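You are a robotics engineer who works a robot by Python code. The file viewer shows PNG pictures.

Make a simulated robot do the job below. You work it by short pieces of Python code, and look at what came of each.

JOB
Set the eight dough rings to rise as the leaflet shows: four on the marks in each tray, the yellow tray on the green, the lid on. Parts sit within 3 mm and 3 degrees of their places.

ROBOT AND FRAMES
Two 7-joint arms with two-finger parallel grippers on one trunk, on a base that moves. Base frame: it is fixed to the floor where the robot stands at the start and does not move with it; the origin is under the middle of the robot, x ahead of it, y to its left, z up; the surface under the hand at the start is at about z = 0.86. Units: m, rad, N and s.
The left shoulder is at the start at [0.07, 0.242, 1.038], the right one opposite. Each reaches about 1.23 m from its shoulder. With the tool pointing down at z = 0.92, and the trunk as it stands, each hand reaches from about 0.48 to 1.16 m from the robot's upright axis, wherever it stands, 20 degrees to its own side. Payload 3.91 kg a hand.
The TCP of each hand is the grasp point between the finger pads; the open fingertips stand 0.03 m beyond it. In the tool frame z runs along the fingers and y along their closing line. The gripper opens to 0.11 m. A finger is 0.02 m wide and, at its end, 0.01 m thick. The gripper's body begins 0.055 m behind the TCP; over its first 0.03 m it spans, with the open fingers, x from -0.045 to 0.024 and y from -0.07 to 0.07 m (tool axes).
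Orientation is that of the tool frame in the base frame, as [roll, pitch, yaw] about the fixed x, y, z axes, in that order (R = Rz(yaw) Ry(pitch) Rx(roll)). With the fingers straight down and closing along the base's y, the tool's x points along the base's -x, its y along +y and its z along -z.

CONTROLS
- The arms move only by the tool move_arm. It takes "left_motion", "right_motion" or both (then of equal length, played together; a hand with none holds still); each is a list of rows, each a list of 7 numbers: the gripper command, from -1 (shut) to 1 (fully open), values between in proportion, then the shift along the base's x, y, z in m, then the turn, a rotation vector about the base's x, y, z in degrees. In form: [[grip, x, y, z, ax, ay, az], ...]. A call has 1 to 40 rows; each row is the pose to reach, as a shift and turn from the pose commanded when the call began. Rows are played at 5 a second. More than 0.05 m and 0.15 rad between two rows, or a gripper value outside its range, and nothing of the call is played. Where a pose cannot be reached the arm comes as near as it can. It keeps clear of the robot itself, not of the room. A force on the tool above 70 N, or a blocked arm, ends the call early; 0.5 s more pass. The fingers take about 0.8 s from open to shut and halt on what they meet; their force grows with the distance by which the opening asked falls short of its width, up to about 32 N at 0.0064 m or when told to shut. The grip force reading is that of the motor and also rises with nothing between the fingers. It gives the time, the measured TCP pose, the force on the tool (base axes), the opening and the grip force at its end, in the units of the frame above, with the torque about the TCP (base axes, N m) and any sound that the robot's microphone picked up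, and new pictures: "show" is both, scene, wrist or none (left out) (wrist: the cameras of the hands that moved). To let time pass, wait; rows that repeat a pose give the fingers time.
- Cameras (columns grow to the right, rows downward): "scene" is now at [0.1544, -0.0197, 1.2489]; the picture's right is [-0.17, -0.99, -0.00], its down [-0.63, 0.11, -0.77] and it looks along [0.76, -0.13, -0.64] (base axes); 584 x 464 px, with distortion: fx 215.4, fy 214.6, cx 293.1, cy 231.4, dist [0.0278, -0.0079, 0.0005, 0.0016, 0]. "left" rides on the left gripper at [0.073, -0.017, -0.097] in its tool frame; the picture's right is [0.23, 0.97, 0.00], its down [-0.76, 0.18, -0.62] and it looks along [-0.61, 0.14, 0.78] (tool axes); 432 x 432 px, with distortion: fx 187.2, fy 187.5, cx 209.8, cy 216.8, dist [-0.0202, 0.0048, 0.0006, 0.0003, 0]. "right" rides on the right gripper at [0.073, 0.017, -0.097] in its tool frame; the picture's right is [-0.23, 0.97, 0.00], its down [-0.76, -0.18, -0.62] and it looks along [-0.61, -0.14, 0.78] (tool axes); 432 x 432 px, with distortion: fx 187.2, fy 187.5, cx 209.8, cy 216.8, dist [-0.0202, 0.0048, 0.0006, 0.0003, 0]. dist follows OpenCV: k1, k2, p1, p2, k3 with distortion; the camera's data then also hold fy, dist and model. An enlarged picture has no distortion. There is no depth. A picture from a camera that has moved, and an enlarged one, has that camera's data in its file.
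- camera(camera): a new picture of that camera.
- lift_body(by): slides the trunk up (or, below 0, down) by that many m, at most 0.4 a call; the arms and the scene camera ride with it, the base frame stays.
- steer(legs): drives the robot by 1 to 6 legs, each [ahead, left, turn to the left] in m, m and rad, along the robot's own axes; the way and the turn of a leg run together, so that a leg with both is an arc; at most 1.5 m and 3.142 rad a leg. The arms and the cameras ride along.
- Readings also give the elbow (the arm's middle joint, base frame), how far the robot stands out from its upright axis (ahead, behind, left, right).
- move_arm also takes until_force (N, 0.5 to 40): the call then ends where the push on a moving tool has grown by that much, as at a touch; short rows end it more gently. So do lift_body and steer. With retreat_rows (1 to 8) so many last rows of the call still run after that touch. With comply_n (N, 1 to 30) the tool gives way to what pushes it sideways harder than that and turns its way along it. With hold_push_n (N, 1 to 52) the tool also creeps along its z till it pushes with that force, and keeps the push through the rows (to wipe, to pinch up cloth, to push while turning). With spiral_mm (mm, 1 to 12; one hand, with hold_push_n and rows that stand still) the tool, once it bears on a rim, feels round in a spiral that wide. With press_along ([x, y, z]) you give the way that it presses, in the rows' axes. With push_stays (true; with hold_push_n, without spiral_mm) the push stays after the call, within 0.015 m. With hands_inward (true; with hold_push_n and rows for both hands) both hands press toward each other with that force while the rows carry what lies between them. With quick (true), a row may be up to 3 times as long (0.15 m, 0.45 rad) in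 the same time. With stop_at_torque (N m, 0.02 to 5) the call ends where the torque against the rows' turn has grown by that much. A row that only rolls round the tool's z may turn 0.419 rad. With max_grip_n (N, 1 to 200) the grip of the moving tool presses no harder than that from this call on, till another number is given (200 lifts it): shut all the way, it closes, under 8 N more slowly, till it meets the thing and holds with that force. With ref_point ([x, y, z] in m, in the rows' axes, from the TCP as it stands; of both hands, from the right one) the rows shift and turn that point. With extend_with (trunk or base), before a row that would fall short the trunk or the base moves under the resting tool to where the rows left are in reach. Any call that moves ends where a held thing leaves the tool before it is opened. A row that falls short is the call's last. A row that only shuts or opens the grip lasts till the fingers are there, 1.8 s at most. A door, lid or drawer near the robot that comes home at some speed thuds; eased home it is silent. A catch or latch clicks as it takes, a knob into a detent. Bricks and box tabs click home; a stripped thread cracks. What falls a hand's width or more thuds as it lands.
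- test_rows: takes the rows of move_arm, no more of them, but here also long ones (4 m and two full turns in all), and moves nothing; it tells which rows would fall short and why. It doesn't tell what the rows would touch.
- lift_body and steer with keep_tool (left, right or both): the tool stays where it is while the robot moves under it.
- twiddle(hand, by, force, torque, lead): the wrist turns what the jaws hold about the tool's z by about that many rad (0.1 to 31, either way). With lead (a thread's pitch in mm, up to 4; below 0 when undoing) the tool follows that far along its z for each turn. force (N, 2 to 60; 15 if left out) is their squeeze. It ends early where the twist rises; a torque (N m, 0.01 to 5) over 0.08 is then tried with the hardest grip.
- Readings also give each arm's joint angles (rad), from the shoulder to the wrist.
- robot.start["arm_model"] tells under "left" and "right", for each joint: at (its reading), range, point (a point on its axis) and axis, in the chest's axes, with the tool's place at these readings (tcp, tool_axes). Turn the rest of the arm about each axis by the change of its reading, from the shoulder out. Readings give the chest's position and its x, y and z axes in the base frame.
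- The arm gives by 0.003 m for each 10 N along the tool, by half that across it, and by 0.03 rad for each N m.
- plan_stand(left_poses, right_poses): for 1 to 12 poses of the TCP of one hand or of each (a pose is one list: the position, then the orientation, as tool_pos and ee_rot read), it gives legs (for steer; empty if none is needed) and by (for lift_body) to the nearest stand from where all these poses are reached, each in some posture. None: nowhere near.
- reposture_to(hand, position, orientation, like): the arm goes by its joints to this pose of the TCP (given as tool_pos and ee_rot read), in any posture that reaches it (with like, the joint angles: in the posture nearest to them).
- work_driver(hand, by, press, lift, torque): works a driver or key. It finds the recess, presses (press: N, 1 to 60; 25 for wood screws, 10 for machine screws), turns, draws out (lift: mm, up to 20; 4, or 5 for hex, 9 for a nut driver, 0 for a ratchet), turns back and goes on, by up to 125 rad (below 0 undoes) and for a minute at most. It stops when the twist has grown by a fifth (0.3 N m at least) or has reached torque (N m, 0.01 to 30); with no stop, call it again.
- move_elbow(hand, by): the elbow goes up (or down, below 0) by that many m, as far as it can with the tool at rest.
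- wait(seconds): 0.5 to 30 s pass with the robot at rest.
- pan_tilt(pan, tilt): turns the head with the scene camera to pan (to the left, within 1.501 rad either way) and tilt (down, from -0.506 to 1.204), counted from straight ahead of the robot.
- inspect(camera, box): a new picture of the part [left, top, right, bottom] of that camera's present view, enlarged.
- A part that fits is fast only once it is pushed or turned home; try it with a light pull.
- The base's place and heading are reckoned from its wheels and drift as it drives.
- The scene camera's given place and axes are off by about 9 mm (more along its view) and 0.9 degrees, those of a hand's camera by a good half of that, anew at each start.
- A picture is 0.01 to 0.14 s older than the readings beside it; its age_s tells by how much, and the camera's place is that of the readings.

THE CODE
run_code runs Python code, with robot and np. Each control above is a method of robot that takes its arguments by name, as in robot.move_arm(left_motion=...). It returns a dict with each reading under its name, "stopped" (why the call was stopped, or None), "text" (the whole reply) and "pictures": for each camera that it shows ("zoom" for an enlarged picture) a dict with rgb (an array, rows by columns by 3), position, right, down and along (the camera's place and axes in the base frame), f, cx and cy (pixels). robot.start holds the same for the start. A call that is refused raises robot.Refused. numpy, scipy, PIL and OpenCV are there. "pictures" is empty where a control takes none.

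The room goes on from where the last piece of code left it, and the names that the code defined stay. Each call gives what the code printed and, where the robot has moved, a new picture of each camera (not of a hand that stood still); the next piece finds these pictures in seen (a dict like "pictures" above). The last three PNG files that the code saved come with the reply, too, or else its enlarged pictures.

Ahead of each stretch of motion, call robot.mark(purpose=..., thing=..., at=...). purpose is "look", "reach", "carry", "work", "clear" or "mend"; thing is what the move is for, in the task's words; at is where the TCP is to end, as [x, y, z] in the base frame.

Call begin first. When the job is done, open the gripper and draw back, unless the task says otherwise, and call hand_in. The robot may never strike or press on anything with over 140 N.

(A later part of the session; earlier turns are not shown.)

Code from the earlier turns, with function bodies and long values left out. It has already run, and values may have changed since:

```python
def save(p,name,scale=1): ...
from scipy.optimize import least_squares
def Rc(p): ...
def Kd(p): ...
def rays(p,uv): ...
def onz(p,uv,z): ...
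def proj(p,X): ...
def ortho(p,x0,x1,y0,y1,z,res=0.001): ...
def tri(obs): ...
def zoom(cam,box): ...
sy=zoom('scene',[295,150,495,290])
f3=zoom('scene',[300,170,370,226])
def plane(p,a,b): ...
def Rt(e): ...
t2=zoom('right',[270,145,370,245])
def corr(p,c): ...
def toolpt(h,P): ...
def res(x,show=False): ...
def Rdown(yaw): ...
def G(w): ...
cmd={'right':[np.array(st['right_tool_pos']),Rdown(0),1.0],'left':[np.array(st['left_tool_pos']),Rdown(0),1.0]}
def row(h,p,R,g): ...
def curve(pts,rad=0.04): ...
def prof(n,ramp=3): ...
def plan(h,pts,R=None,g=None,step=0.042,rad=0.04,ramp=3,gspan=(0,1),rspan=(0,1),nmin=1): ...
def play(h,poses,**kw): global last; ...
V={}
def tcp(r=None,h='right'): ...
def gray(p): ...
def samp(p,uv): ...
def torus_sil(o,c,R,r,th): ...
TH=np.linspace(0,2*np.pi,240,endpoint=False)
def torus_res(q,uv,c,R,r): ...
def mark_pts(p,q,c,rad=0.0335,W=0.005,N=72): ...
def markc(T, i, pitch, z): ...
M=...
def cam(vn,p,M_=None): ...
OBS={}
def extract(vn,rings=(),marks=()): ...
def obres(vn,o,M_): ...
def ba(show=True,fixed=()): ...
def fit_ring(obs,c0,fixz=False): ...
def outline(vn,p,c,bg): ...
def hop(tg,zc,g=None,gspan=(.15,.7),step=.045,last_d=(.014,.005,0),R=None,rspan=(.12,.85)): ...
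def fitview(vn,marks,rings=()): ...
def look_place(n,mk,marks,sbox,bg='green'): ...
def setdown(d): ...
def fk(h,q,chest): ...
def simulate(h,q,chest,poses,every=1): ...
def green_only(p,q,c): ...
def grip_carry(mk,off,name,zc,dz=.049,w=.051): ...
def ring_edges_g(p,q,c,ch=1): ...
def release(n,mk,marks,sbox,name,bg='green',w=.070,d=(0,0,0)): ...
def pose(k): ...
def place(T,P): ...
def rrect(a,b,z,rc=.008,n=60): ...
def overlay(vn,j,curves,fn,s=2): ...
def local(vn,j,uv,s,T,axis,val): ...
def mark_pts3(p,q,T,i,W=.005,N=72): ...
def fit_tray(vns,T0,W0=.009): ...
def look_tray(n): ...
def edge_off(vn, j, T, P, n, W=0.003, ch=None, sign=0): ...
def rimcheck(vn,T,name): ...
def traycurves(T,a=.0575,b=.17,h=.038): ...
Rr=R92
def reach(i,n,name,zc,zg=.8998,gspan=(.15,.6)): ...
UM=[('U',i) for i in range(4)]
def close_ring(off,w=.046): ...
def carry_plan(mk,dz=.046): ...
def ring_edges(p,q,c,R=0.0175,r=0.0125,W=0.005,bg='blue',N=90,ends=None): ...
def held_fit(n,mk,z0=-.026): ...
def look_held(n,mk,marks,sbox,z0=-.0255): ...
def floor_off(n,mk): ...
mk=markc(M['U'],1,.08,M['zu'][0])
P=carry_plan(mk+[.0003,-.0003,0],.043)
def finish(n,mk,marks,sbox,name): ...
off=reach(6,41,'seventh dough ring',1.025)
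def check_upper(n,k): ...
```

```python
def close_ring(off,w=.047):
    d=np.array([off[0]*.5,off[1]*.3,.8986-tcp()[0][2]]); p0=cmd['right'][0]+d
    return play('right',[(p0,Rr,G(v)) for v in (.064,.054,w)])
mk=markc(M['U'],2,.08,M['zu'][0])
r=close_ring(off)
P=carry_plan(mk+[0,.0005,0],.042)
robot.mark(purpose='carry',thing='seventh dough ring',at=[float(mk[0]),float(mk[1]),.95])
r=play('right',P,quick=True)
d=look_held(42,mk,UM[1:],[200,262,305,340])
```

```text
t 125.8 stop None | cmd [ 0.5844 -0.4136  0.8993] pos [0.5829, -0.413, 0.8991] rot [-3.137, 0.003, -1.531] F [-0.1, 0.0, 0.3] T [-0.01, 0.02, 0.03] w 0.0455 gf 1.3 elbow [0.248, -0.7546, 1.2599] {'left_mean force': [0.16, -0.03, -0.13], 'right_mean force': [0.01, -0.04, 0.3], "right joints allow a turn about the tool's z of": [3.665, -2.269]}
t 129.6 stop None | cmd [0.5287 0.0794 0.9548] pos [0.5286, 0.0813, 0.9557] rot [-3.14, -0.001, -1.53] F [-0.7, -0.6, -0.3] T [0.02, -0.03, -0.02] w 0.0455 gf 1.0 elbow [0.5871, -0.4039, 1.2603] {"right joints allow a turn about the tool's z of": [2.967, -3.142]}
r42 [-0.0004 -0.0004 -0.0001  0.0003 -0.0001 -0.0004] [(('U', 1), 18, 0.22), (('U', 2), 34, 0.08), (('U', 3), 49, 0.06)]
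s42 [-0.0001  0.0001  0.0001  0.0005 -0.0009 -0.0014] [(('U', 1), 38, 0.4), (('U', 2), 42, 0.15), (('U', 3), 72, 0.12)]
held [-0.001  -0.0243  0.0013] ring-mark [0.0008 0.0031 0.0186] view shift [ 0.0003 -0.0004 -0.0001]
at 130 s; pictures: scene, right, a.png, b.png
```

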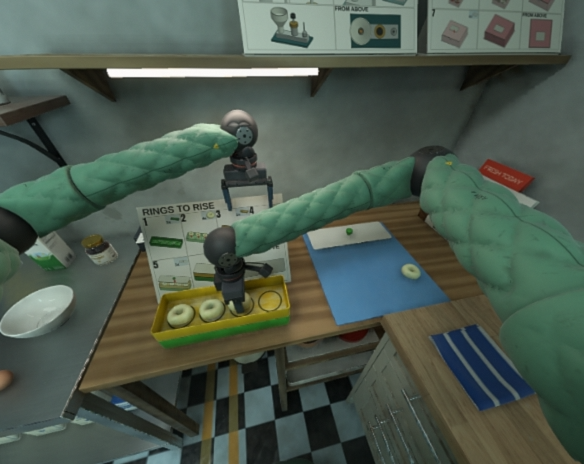

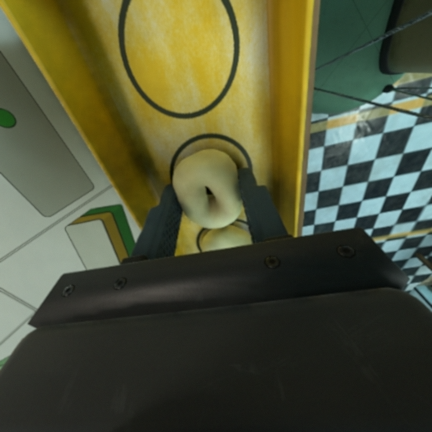

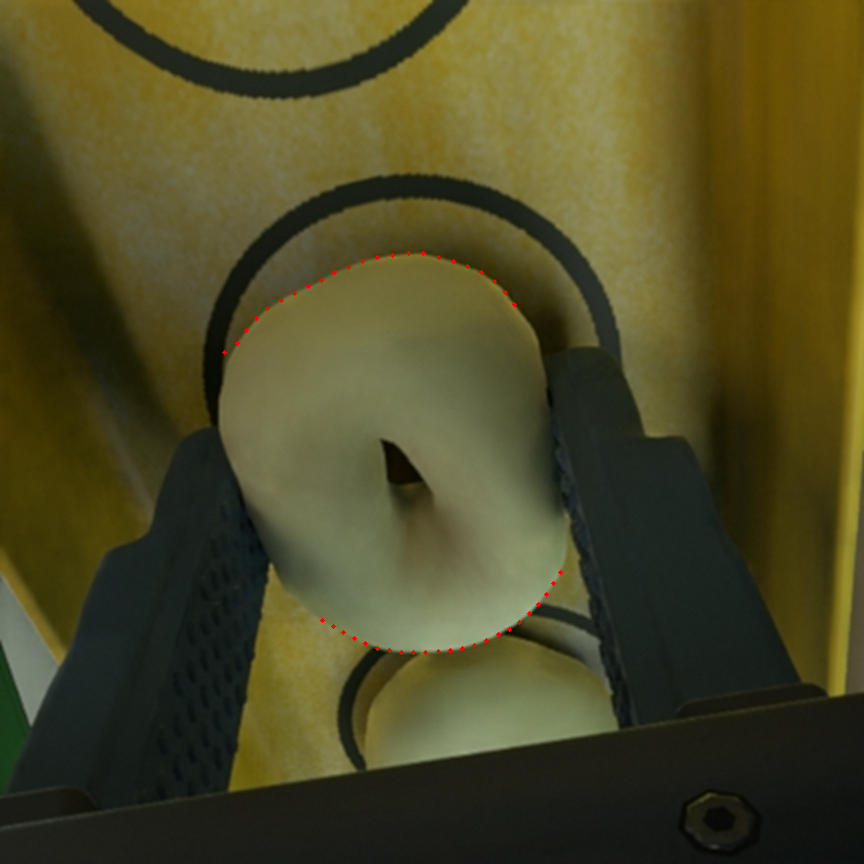

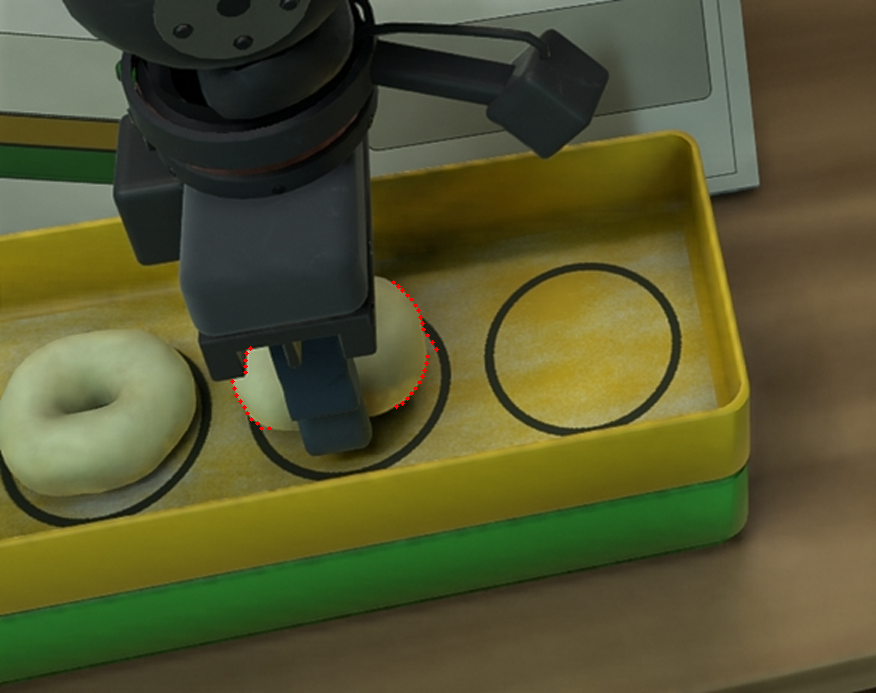

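```python
r=setdown([-.0004,-.0024,-.0058])
finish(43,mk,UM[1:],[200,262,305,340],'seventh dough ring')
```

```text
t 130.8 stop None | cmd [0.5283 0.077  0.949 ] pos [0.5262, 0.0782, 0.9498] rot [-3.14, -0.001, -1.53] F [-0.1, -0.9, -1.0] T [0.0, 0.01, 0.03] w 0.0455 gf 0.5 elbow [0.5872, -0.4045, 1.2562] {"right joints allow a turn about the tool's z of": [2.967, -3.142]}
r43 [-0.0006  0.0005  0.0013 -0.0004 -0.0007 -0.0005] [(('U', 1), 26, 0.26), (('U', 2), 29, 0.07), (('U', 3), 51, 0.1)]
s43 [-0.0001  0.0001  0.0001  0.0005 -0.0011 -0.0016] [(('U', 1), 38, 0.48), (('U', 2), 40, 0.2), (('U', 3), 72, 0.18)]
held [-0.0001 -0.0235  0.0012] ring-mark [-0.0016 -0.0009  0.0135] view shift [ 0.0008  0.0011 -0.0007]
t 131.8 stop None | cmd [0.5283 0.077  0.949 ] pos [0.5267, 0.0788, 0.9493] rot [3.141, -0.003, -1.53] F [-0.3, 0.4, 0.6] T [0.05, 0.01, 0.03] w 0.0674 gf 0.1 elbow [0.588, -0.4053, 1.2602] {'left_mean force': [-0.01, -0.04, 0.02], 'right_mean force': [0.01, -0.16, 0.01], "right joints allow a turn about the tool's z of": [2.967, -3.142]}
r44 [ 0.0001 -0.0001  0.0003  0.      0.0002  0.0004] [(('U', 1), 32, 0.15), (('U', 2), 48, 0.08), (('U', 3), 27, 0.14)]
(np.float64(0.0019386372370751017), 89, array([55. , 55.5, 53.4, 58.2, 61. , 62.7, 62.7, 61.9, 61.5, 60.6, 56.6, 54.2])) off [-0.0001 -0.0007  0.012 ]
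s44 [-0.      0.0001  0.0001  0.0006 -0.0009 -0.0015] [(('U', 1), 38, 0.42), (('U', 2), 33, 0.14), (('U', 3), 72, 0.15)]
(np.float64(0.001484550056259946), 40, array([55.1, 55. , 57. , 59.2, 60.9, 62.7, 62. , 62.3, 62.5, 61.1, 60. , 55.2])) off [-0.0008 -0.001   0.012 ]
at 132 s; pictures: scene, right, a.png, b.png
```

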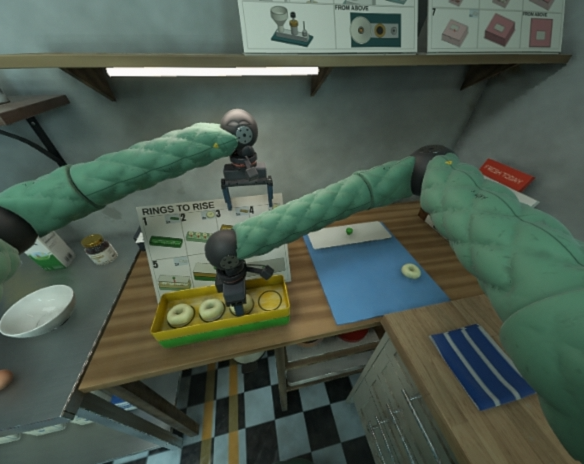

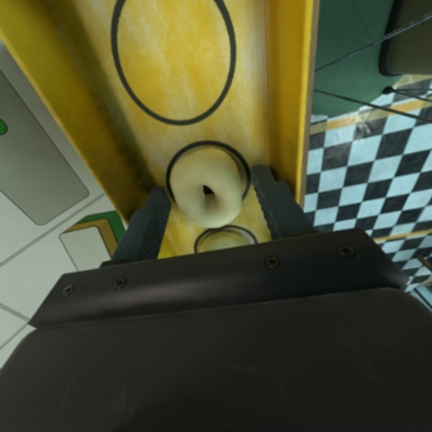

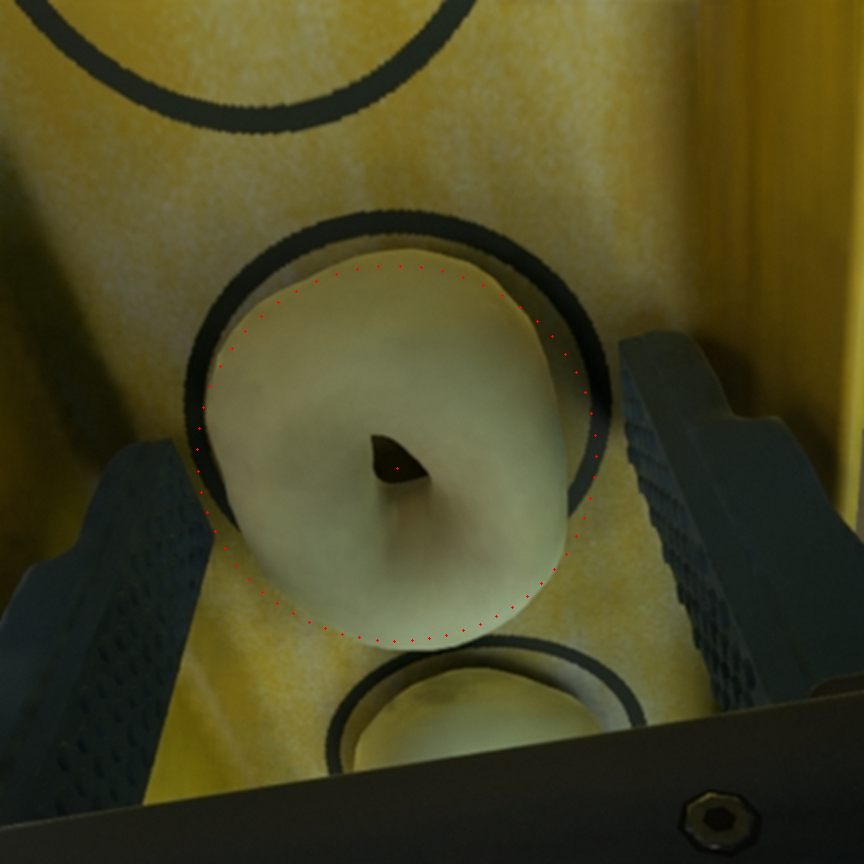

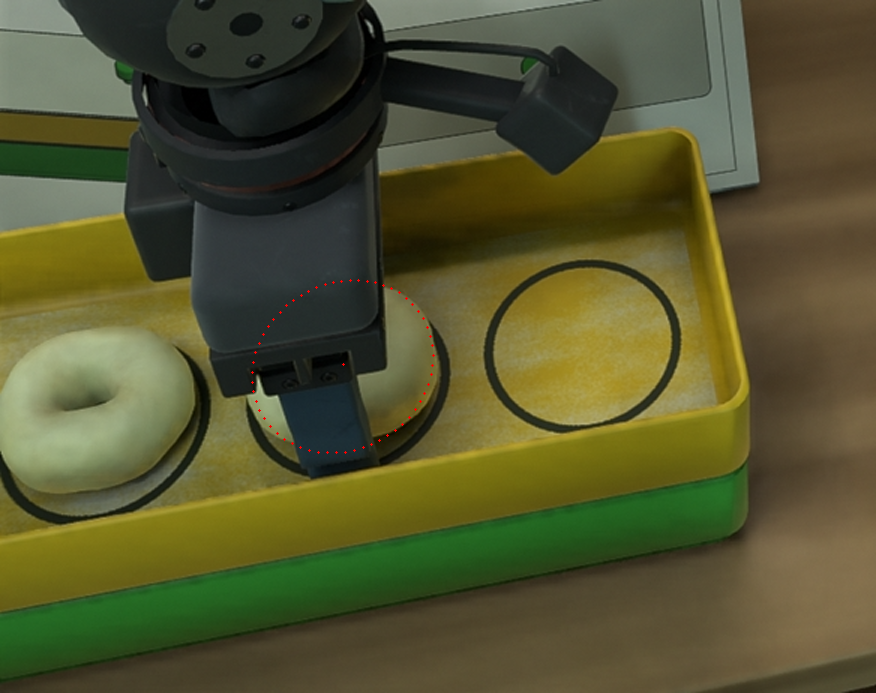

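```python
off=reach(7,45,'eighth dough ring',1.025)
check_upper(45,3)
```

```text
t 137.2 stop None | cmd [ 0.5944 -0.4979  0.8998] pos [0.5925, -0.4954, 0.9006] rot [3.138, 0.003, -1.529] F [-0.4, 0.1, -0.7] T [0.0, 0.02, 0.0] w 0.0762 gf 0.1 elbow [0.202, -0.7697, 1.2651] {"right joints allow a turn about the tool's z of": [3.84, -2.094]}
(array([ 0.5938, -0.4953,  0.878 ]), np.float64(0.0004397585721622035), 85, array([59.6, 59.6, 58.7, 59.4, 59.3, 59.3, 59.6, 59.8, 59.4, 59.7, 59.5, 59.2])) ring-tcp [ 0.0013  0.0001 -0.0226]
s45 [-0.0002  0.0001  0.0001  0.0005 -0.0004 -0.0011] [(('U', 0), 45, 0.36), (('U', 1), 45, 0.46), (('U', 2), 43, 0.14), (('U', 3), 72, 0.18)]
0 (np.float64(0.0013572125232540926), 90, array([55.5, 56.1, 57.9, 60.2, 61.2, 62.3, 62.7, 62. , 60.9, 60.4, 58.5, 56.6])) [-0.0005  0.0002  0.012 ]
1 (np.float64(0.001298671798504402), 90, array([55.1, 56. , 58.7, 60.6, 61.3, 62.6, 62.7, 62. , 61. , 59.7, 59.1, 57. ])) [0.0001 0.0008 0.012 ]
2 (np.float64(0.0016890435525495366), 88, array([54.1, 55.1, 57.4, 59.9, 62.1, 62.9, 63. , 62.4, 62.4, 61.1, 59.1, 55.7])) [-0.0009 -0.0005  0.012 ]
at 137 s; pictures: scene, right, a.png, b.png
```

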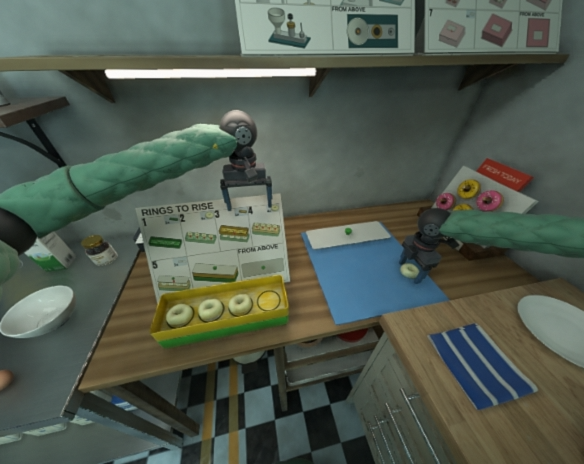

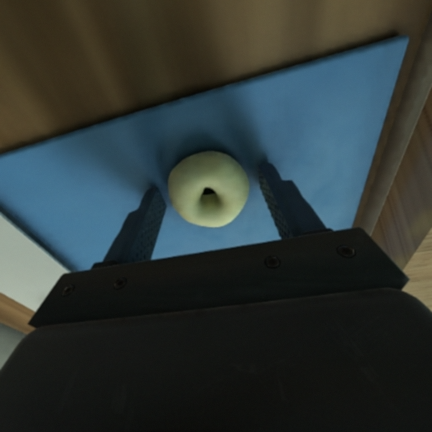

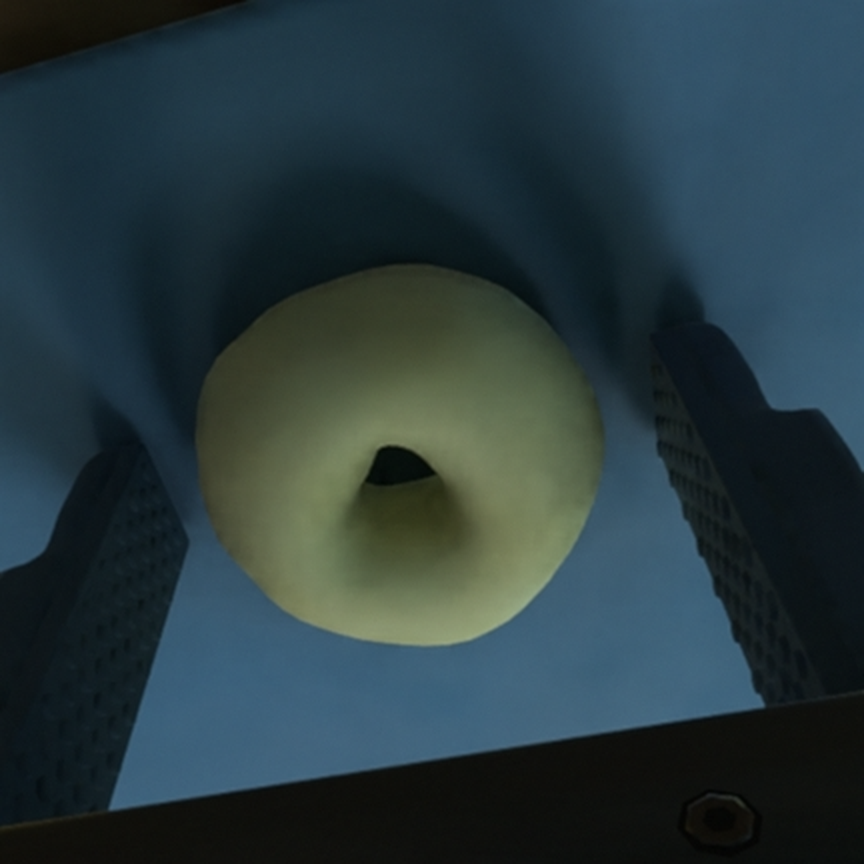

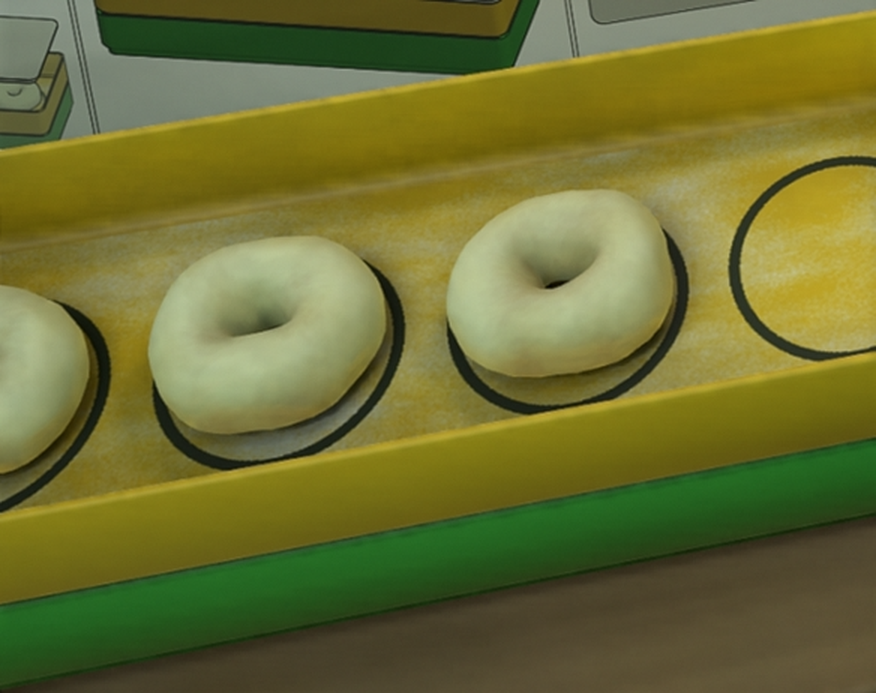

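```python
mk=markc(M['U'],3,.08,M['zu'][0])
r=close_ring(off,.0478)
p0=cmd['right'][0].copy(); tg=np.array([mk[0]+.001,mk[1]-.0008,mk[2]+.042]); g=cmd['right'][2]
ys=[0,.006,.04,.10,.172,.247,.322,.392,.452,.487,.496,.496,.496]; zs=[.911,.936,.957,.974,.989,1.003,1.015,1.022,1.022,1.012,.989,.966,tg[2]]
P=[(np.r_[p0[:2]+(tg[:2]-p0[:2])*y/.496,z],Rr,g) for y,z in zip(ys,zs)]
robot.mark(purpose='carry',thing='eighth dough ring',at=[float(mk[0]),float(mk[1]),.95])
r=play('right',P,quick=True)
d=look_held(46,mk,UM[1:],[200,262,305,340])
```

```text
t 139.9 stop None | cmd [ 0.595  -0.4978  0.8978] pos [0.5941, -0.4962, 0.8991] rot [-3.14, 0.002, -1.529] F [-0.2, -0.4, 0.1] T [0.0, 0.0, 0.0] w 0.0477 gf 1.0 elbow [0.2009, -0.7675, 1.26] {'left_mean force': [0.24, -0.02, -0.17], 'right_mean force': [-0.03, -0.03, 0.18], "right joints allow a turn about the tool's z of": [3.84, -2.094]}
t 143.7 stop None | cmd [ 0.532  -0.0015  0.9548] pos [0.5329, 0.0001, 0.9562] rot [-3.14, 0.001, -1.529] F [0.0, -0.2, -0.3] T [0.01, 0.02, 0.0] w 0.0473 gf 0.2 elbow [0.5557, -0.4847, 1.2685] {"right joints allow a turn about the tool's z of": [2.967, -2.967]}
r46 [ 0.0004 -0.0005  0.006   0.0015  0.0001 -0.0009] [(('U', 2), 28, 2.61), (('U', 3), 28, 0.48)]
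s46 [-0.     -0.      0.0001  0.0002 -0.0004 -0.0006] [(('U', 1), 37, 0.36), (('U', 2), 42, 0.35), (('U', 3), 42, 0.25)]
held [ 0.0012 -0.0267  0.0001] ring-mark [ 0.0019 -0.0004  0.0167] view shift [ 0.0002  0.0034 -0.005 ]
at 144 s; pictures: scene, right, a.png, b.png
```

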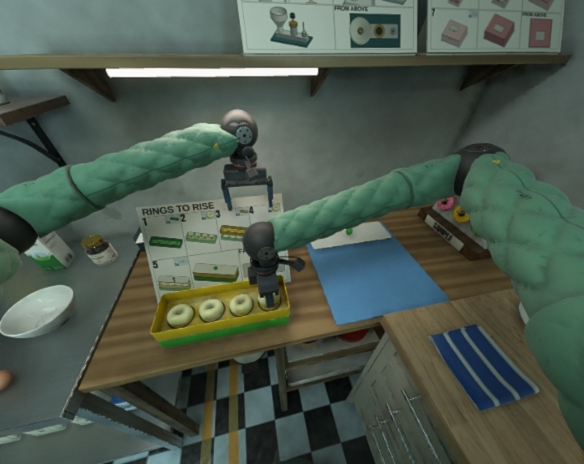

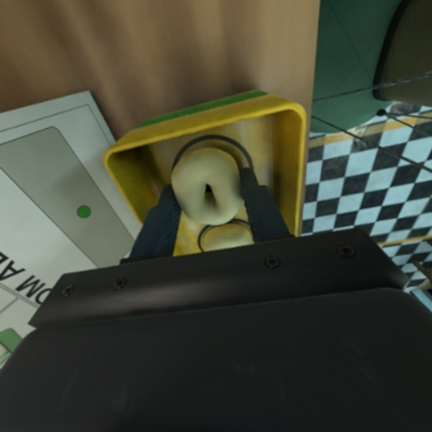

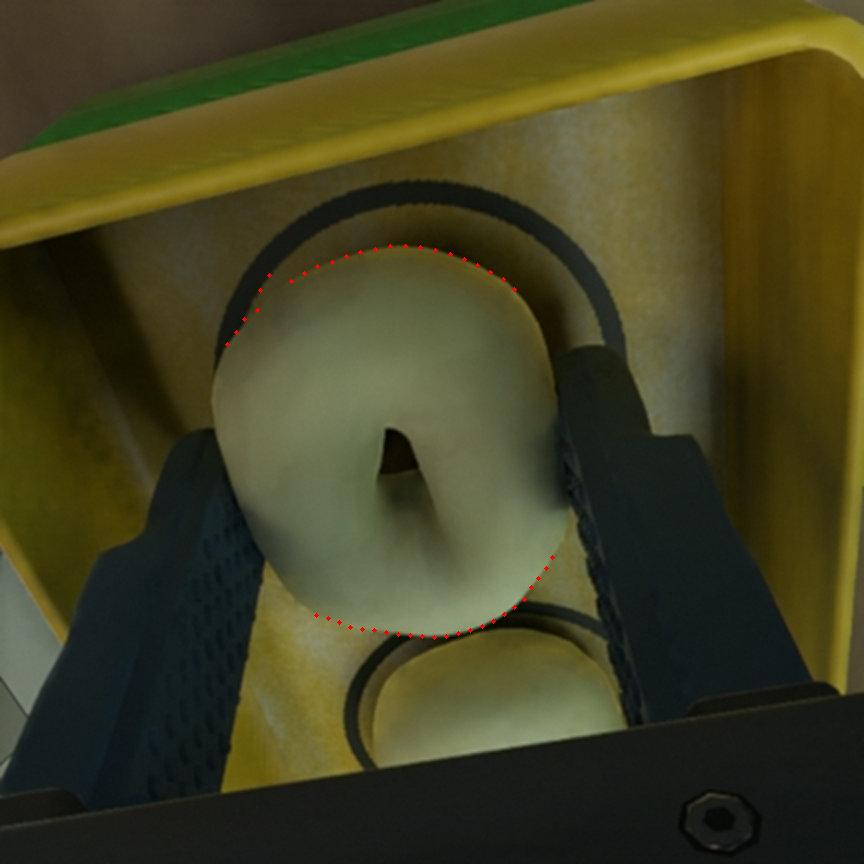

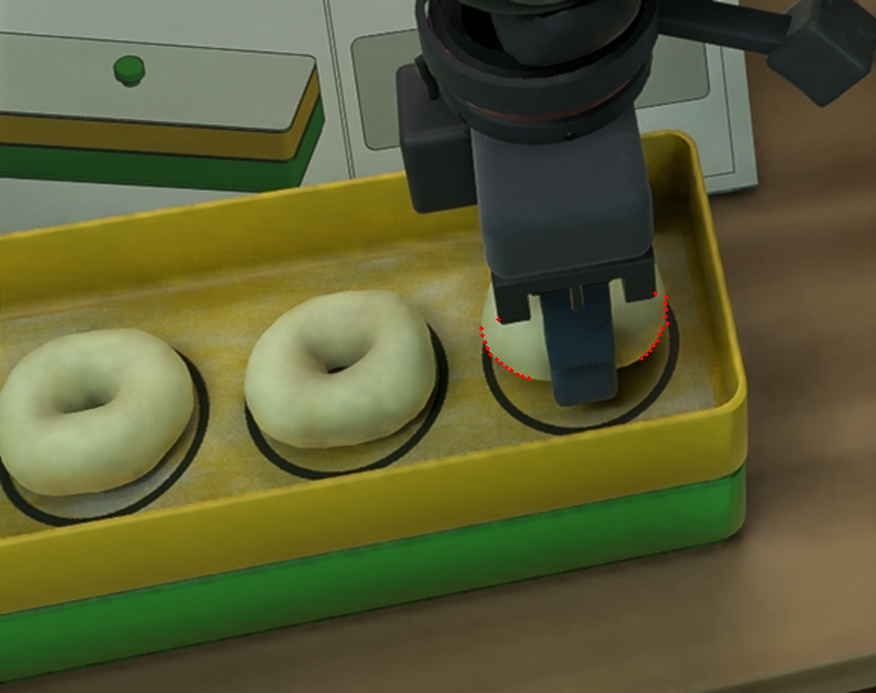

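```python
def fitview(vn,marks,rings=()):
    M['v_'+vn]=np.zeros(6)
    for it in range(2):
        extract(vn,rings,marks)
        def f(x):
            M_=dict(M); M_['v_'+vn]=x; e=np.concatenate([obres(vn,o,M_) for o in OBS[vn]]+[np.zeros(1)])
            return np.r_[x/np.array([.0006]*3+[.002]*3),np.sign(e)*np.sqrt(np.log1p(e*e))]
        M['v_'+vn]=least_squares(f,M['v_'+vn],x_scale=.001).x
    print(vn,M['v_'+vn],[(o[1],len(o[3]),round(float(np.median(np.abs(obres(vn,o,M)))),2)) for o in OBS[vn]])
fitview('r46',UM[3:]); d=held_fit(46,mk,-.026)
if np.linalg.norm(d[:2])<.005:
    e=cmd['right'][0]-tcp()[0]
    sh=-d+[0,0,.012]+.7*(np.array([.0013,-.001,0])-e); print(sh)
    r=setdown(sh)
    finish(47,mk,UM[3:],[200,262,305,340],'eighth dough ring')
```

```text
r46 [ 0.0003  0.0014  0.0008 -0.0027  0.0004  0.0001] [(('U', 3), 30, 0.15)]
held [ 0.0006 -0.0244  0.001 ] ring-mark [0.0019 0.0002 0.019 ] view shift [0.     0.0016 0.0003]
[-0.0004  0.0002 -0.0061]
t 144.6 stop None | cmd [ 0.5317 -0.0013  0.9487] pos [0.5322, 0.0003, 0.9496] rot [-3.142, 0.001, -1.527] F [0.1, -0.7, -0.3] T [-0.01, 0.02, 0.01] w 0.0473 gf 0.3 elbow [0.5554, -0.4843, 1.2634] {"right joints allow a turn about the tool's z of": [2.967, -3.142]}
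r47 [ 0.0001 -0.0003  0.      0.0006  0.0002  0.0001] [(('U', 3), 30, 0.15)]
s47 [-0.      0.      0.0001  0.0001 -0.0003  0.0002] [(('U', 3), 41, 0.19)]
held [-0.     -0.0243  0.0011] ring-mark [0.0012 0.001  0.0125] view shift [-0.0001 -0.0003 -0.0002]
t 145.6 stop None | cmd [ 0.5317 -0.0013  0.9487] pos [0.5332, -0.0006, 0.9508] rot [3.14, 0.0, -1.527] F [0.7, -0.1, 0.0] T [0.01, -0.01, -0.01] w 0.0671 gf 0.0 elbow [0.5517, -0.4867, 1.264] {'left_mean force': [0.15, -0.02, 0.06], 'right_mean force': [0.29, 0.21, -0.04], "right joints allow a turn about the tool's z of": [2.967, -3.142]}
r48 [-0.0005 -0.0006  0.0004  0.0009 -0.001  -0.0002] [(('U', 3), 38, 0.18)]
(np.float64(0.0014300621963811264), 86, array([58.3, 54. , 56. , 59.3, 62.1, 59.9, 61.7, 61.9, 60.9, 59.5, 57.7, 56.5])) off [ 0.002  -0.0003  0.012 ]
s48 [-0.     -0.      0.0001  0.0002 -0.0002  0.0002] [(('U', 3), 34, 0.1)]
(np.float64(0.0014602494402568909), 30, array([54.7, 54.7, 54.9, 56.1, 56.2, 56.2, 52.2, 58.8, 57.4, 56.2, 54.8, 54.6])) off [ 0.0017 -0.0001  0.012 ]
at 146 s; pictures: scene, right, a.png, b.png
```

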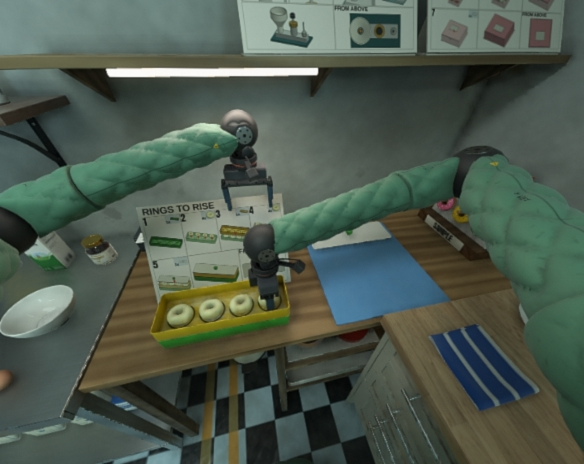

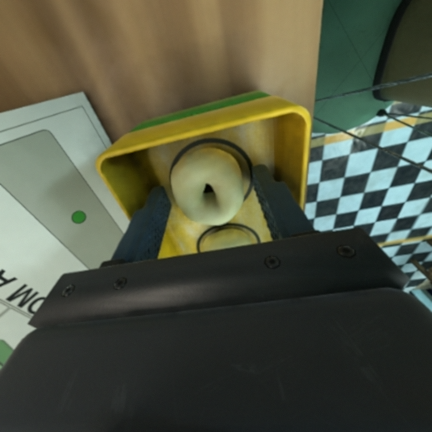

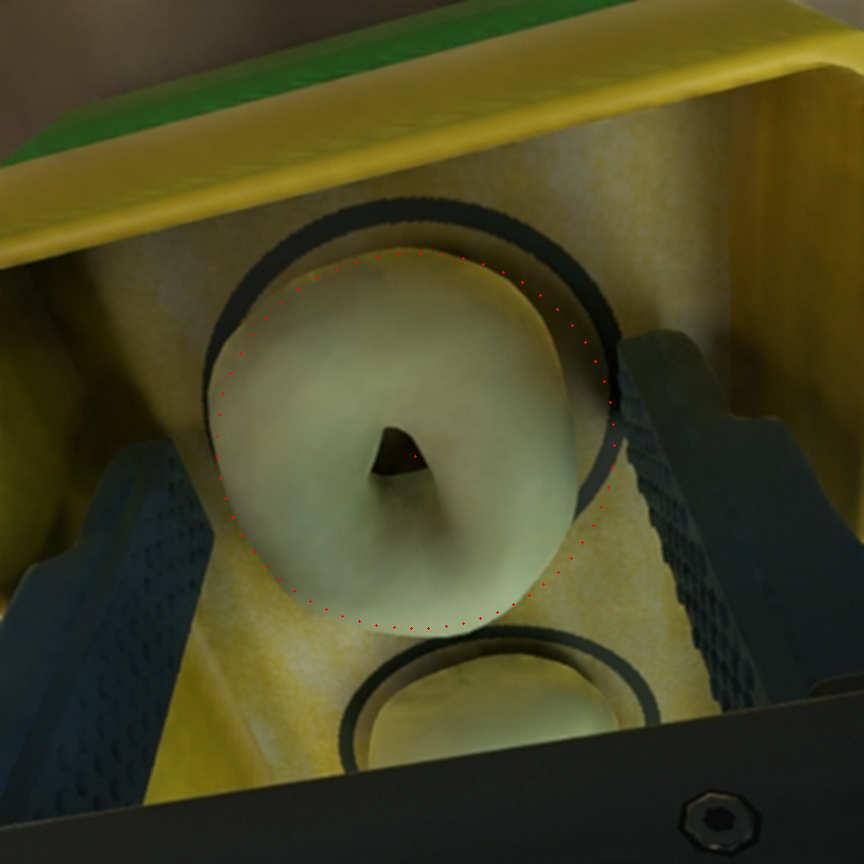

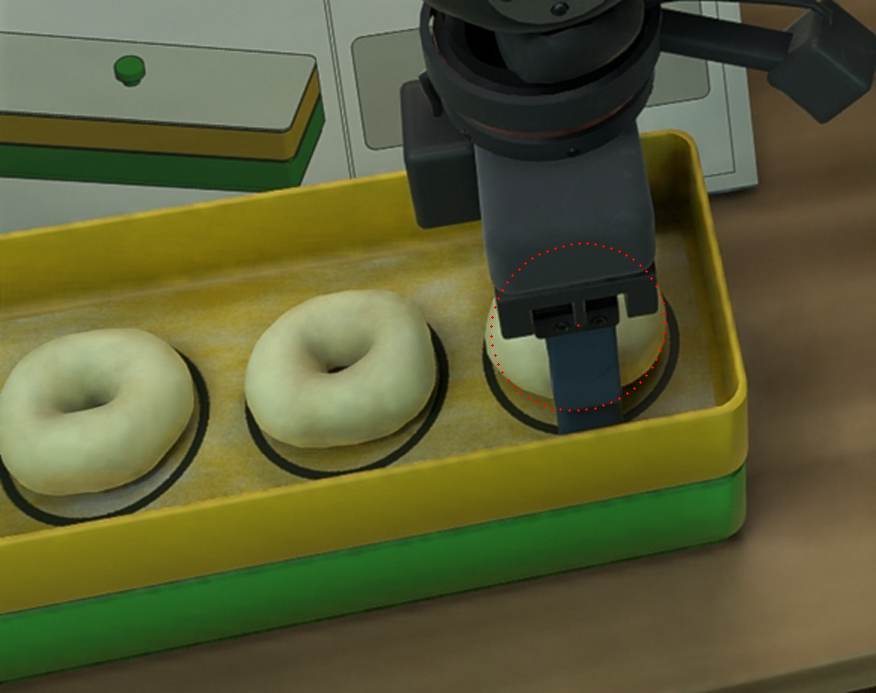

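```python
robot.mark(purpose='mend',thing='eighth dough ring',at=[float(mk[0]),float(mk[1]),.949])
p0=cmd['right'][0].copy(); p1=p0+[-.0022,.0002,-.0005]
r=play('right',[(p0+[-.001,0,0],Rr,G(.058)),(p1,Rr,G(.0515))])
V['r49']=dict(cam='right',pics=[zoom('right',[130,100,300,270])],tcp=tcp()); fitview('r49',UM[3:])
q=cam('r49',V['r49']['pics'][0]); C,nn=torus_sil(q['position'],mk+[0,0,.012],M['R'][0],M['r'][0],TH[::4])
overlay('r49',0,[(np.r_[C+nn*M['r'][0],[mk+[0,0,.012]]],(255,0,0))],'a.png',2)
```

```text
t 147.0 stop None | cmd [ 0.5295 -0.0011  0.9482] pos [0.53, -0.0003, 0.9497] rot [-3.14, 0.0, -1.528] F [0.0, 0.9, 0.0] T [-0.01, -0.02, -0.02] w 0.0526 gf 0.4 elbow [0.554, -0.4832, 1.2603] {"right joints allow a turn about the tool's z of": [2.967, -3.142]}
r49 [ 0.0001  0.0004  0.0004 -0.0007  0.0003  0.0001] [(('U', 3), 37, 0.23)]
at 147 s; pictures: scene, right, a.png
```

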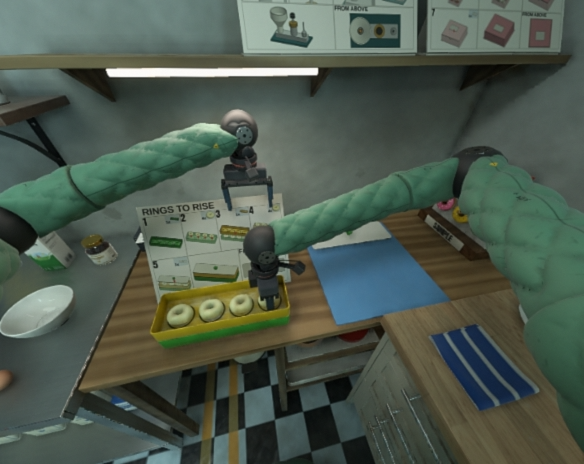

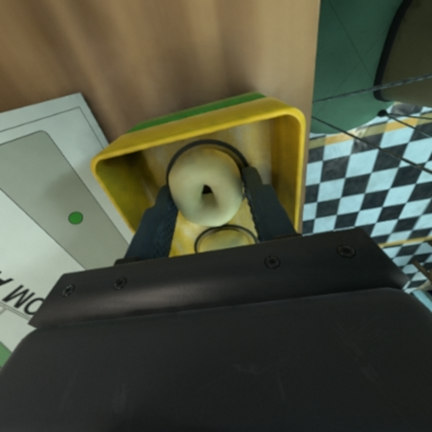

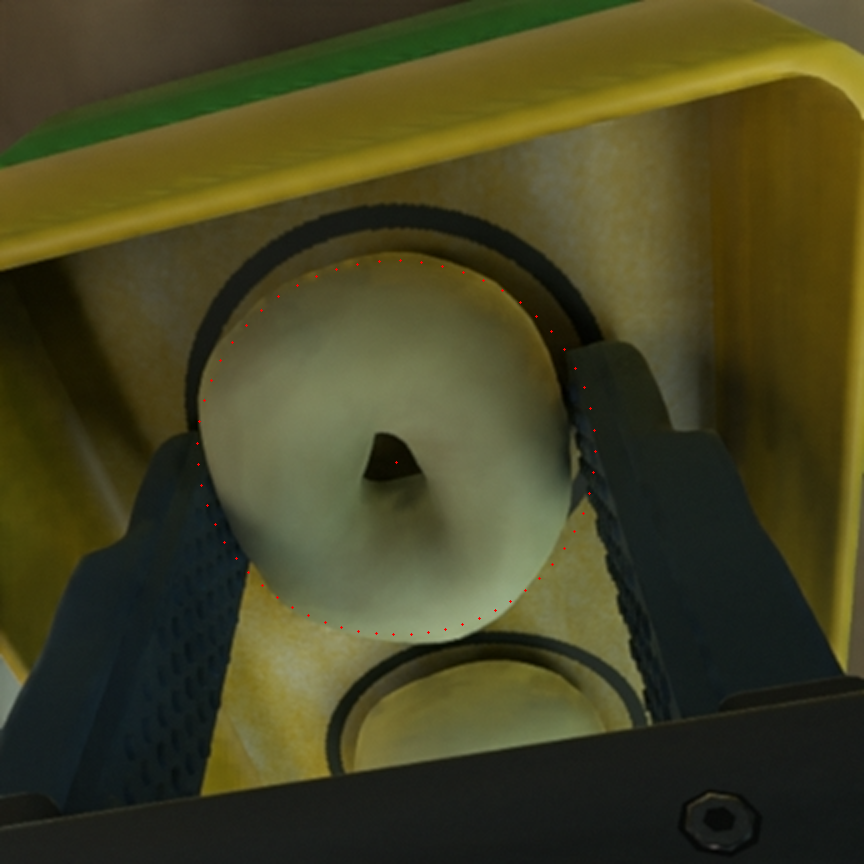

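```python
release(50,mk,UM[3:],[200,262,305,340],'eighth dough ring',bg='yellow',w=.067,d=(-.0013,0,0))
V['s50']['pics']+=[zoom('scene',[300,205,400,265])]
```

```text
t 148.3 stop None | cmd [ 0.5282 -0.0011  0.9482] pos [0.529, -0.0004, 0.9491] rot [3.139, 0.001, -1.529] F [0.2, -0.4, -0.1] T [0.01, -0.03, 0.0] w 0.0675 gf 0.0 elbow [0.554, -0.4832, 1.2603] {'left_mean force': [-0.2, 0.15, 0.27], 'right_mean force': [0.05, -0.23, -0.1], "right joints allow a turn about the tool's z of": [2.967, -3.142]}
r50 [ 0.0004 -0.0004  0.0006  0.0006  0.0007  0.0001] [(('U', 3), 43, 0.11)]
(np.float64(0.0013802625406369765), 89, array([56.9, 58.6, 56.1, 59. , 60.6, 60.7, 62.1, 61.4, 61.6, 59.3, 57.8, 56.1])) off [ 0.0003 -0.0006  0.012 ]
s50 [-0.     -0.      0.0001  0.0002 -0.0002  0.0002] [(('U', 3), 33, 0.16)]
(np.float64(0.0014624925220400728), 26, array([54.6, 54.8, 55.1, 56. , 56. , 54.4, 51.4, 51.5, 56.9, 55.6, 54.5, 54.4])) off [-0.0002 -0.0002  0.012 ]
at 148 s; pictures: scene, right, a.png, b.png
```

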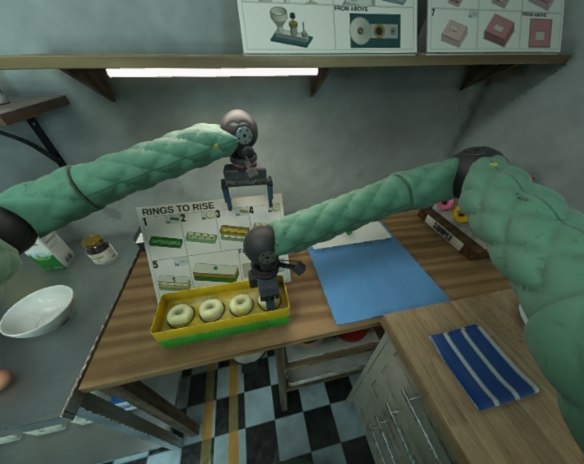

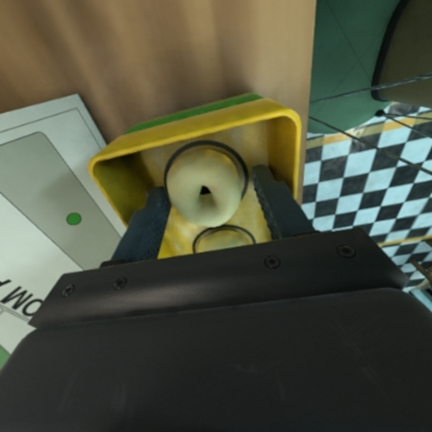

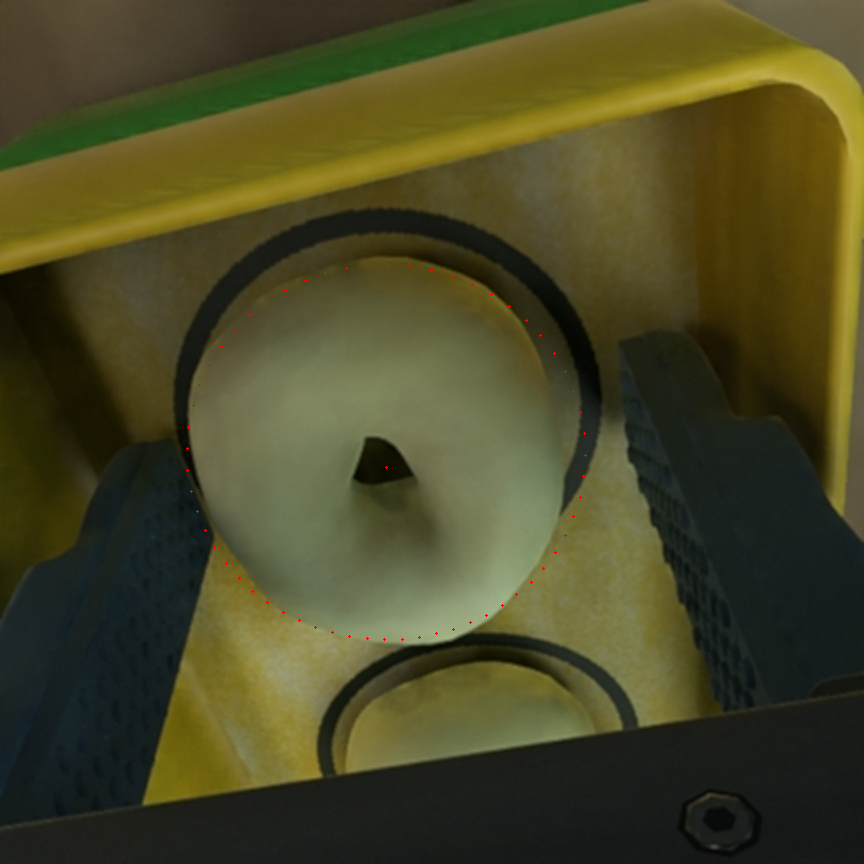

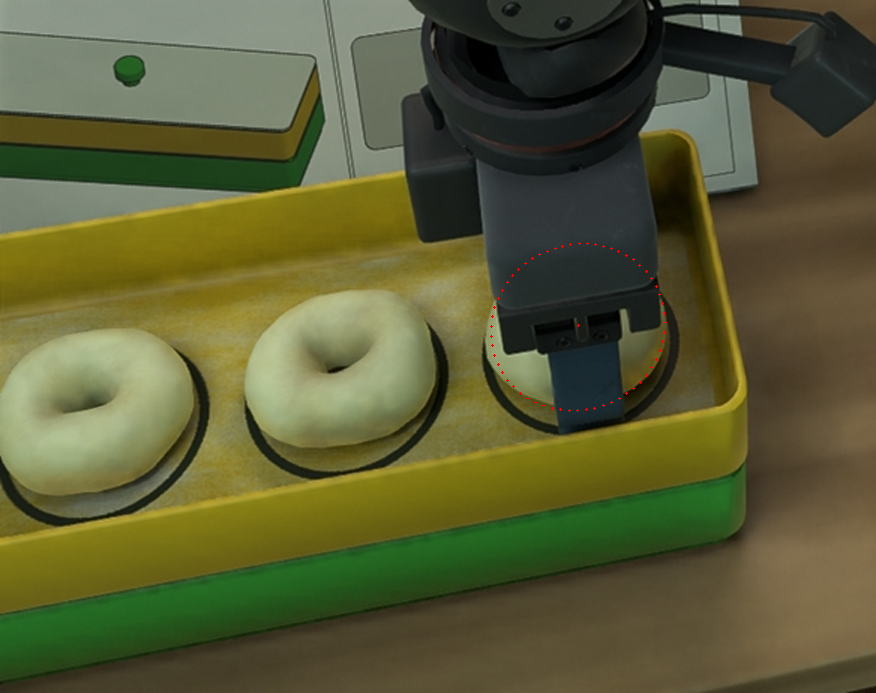

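```python
kn,e=tri([(cam('s0',f3),np.array((746,80))/1.5),(cam('r0',t2),np.array((162,648))/2)]); print(kn,e)
q=cam('s0',sy); a=onz(q,[(50,109),(285,86.5)],.875); print(a,np.arctan2(a[1,0]-a[0,0],a[0,1]-a[1,1]))
RL=Rdown(93.1); p0=cmd['right'][0].copy()
robot.mark(purpose='reach',thing='lid',at=[float(kn[0]),float(kn[1]),.912])
P=plan('right',[(p0[0],p0[1],1.03),(.57,-.18,1.025),(kn[0]+.001,kn[1]-.001,1.0),(kn[0]+.001,kn[1]-.001,.945)],R=RL,g=G(.045),gspan=(.25,.7),rspan=(.15,.8),step=.045,rad=.045,ramp=4.5)
r=play('right',P,max_grip_n=200)
V['r51']=dict(cam='right',pics=[zoom('right',b) for b in ([150,120,270,240],[0,0,432,300])]+[robot.camera(camera='right')['pictures']['right']],tcp=tcp())
check_upper(51,4); V['s51']['pics']+=[zoom('scene',[295,205,400,265])]
save(V['r51']['pics'][0],'a.png',2); save(V['s51']['pics'][1],'b.png',1.5); save(V['s51']['pics'][3],'c.png',1.5)
```

```text
[ 0.8203 -0.354   0.8994] [np.float64(8.110329035791543e-05), np.float64(8.110329035811997e-05)]
[[ 0.8743 -0.1968  0.875 ]
 [ 0.8893 -0.5136  0.875 ]] 0.04735339211663675
t 153.0 stop None | cmd [ 0.8213 -0.355   0.945 ] pos [0.8231, -0.3518, 0.9435] rot [-3.139, 0.005, -1.517] F [0.2, -0.5, -0.1] T [0.01, 0.02, 0.02] w 0.0444 gf 0.1 elbow [0.4298, -0.6486, 1.2735] {"right joints allow a turn about the tool's z of": [3.84, -2.094]}
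s51 [-0.0001  0.      0.0002  0.     -0.0002 -0.0001] [(('U', 0), 45, 0.24), (('U', 1), 45, 0.45), (('U', 2), 42, 0.15), (('U', 3), 43, 0.25)]
0 (np.float64(0.0013612042135735377), 90, array([55.6, 56. , 57.9, 60.1, 61.2, 62.4, 62.7, 61.9, 60.9, 60.4, 58.4, 56.6])) [-0.0004  0.0002  0.012 ]
1 (np.float64(0.0013073472726918914), 90, array([55.1, 56. , 58.6, 60.7, 61.3, 62.5, 62.8, 62.1, 61. , 59.7, 59.1, 57.1])) [0.0002 0.0008 0.012 ]
2 (np.float64(0.0016580730357565068), 90, array([54.2, 55.1, 57.6, 59.9, 62. , 62.9, 62.8, 62.4, 62.3, 61. , 59. , 55.6])) [-0.0009 -0.0006  0.012 ]
3 (np.float64(0.001081708248717534), 90, array([56.4, 56.5, 58.7, 60.6, 61.1, 61.4, 61.7, 62. , 60.9, 60. , 59.2, 57.9])) [0.0001 0.0002 0.012 ]
at 153 s; pictures: scene, right, a.png, b.png, c.png
```

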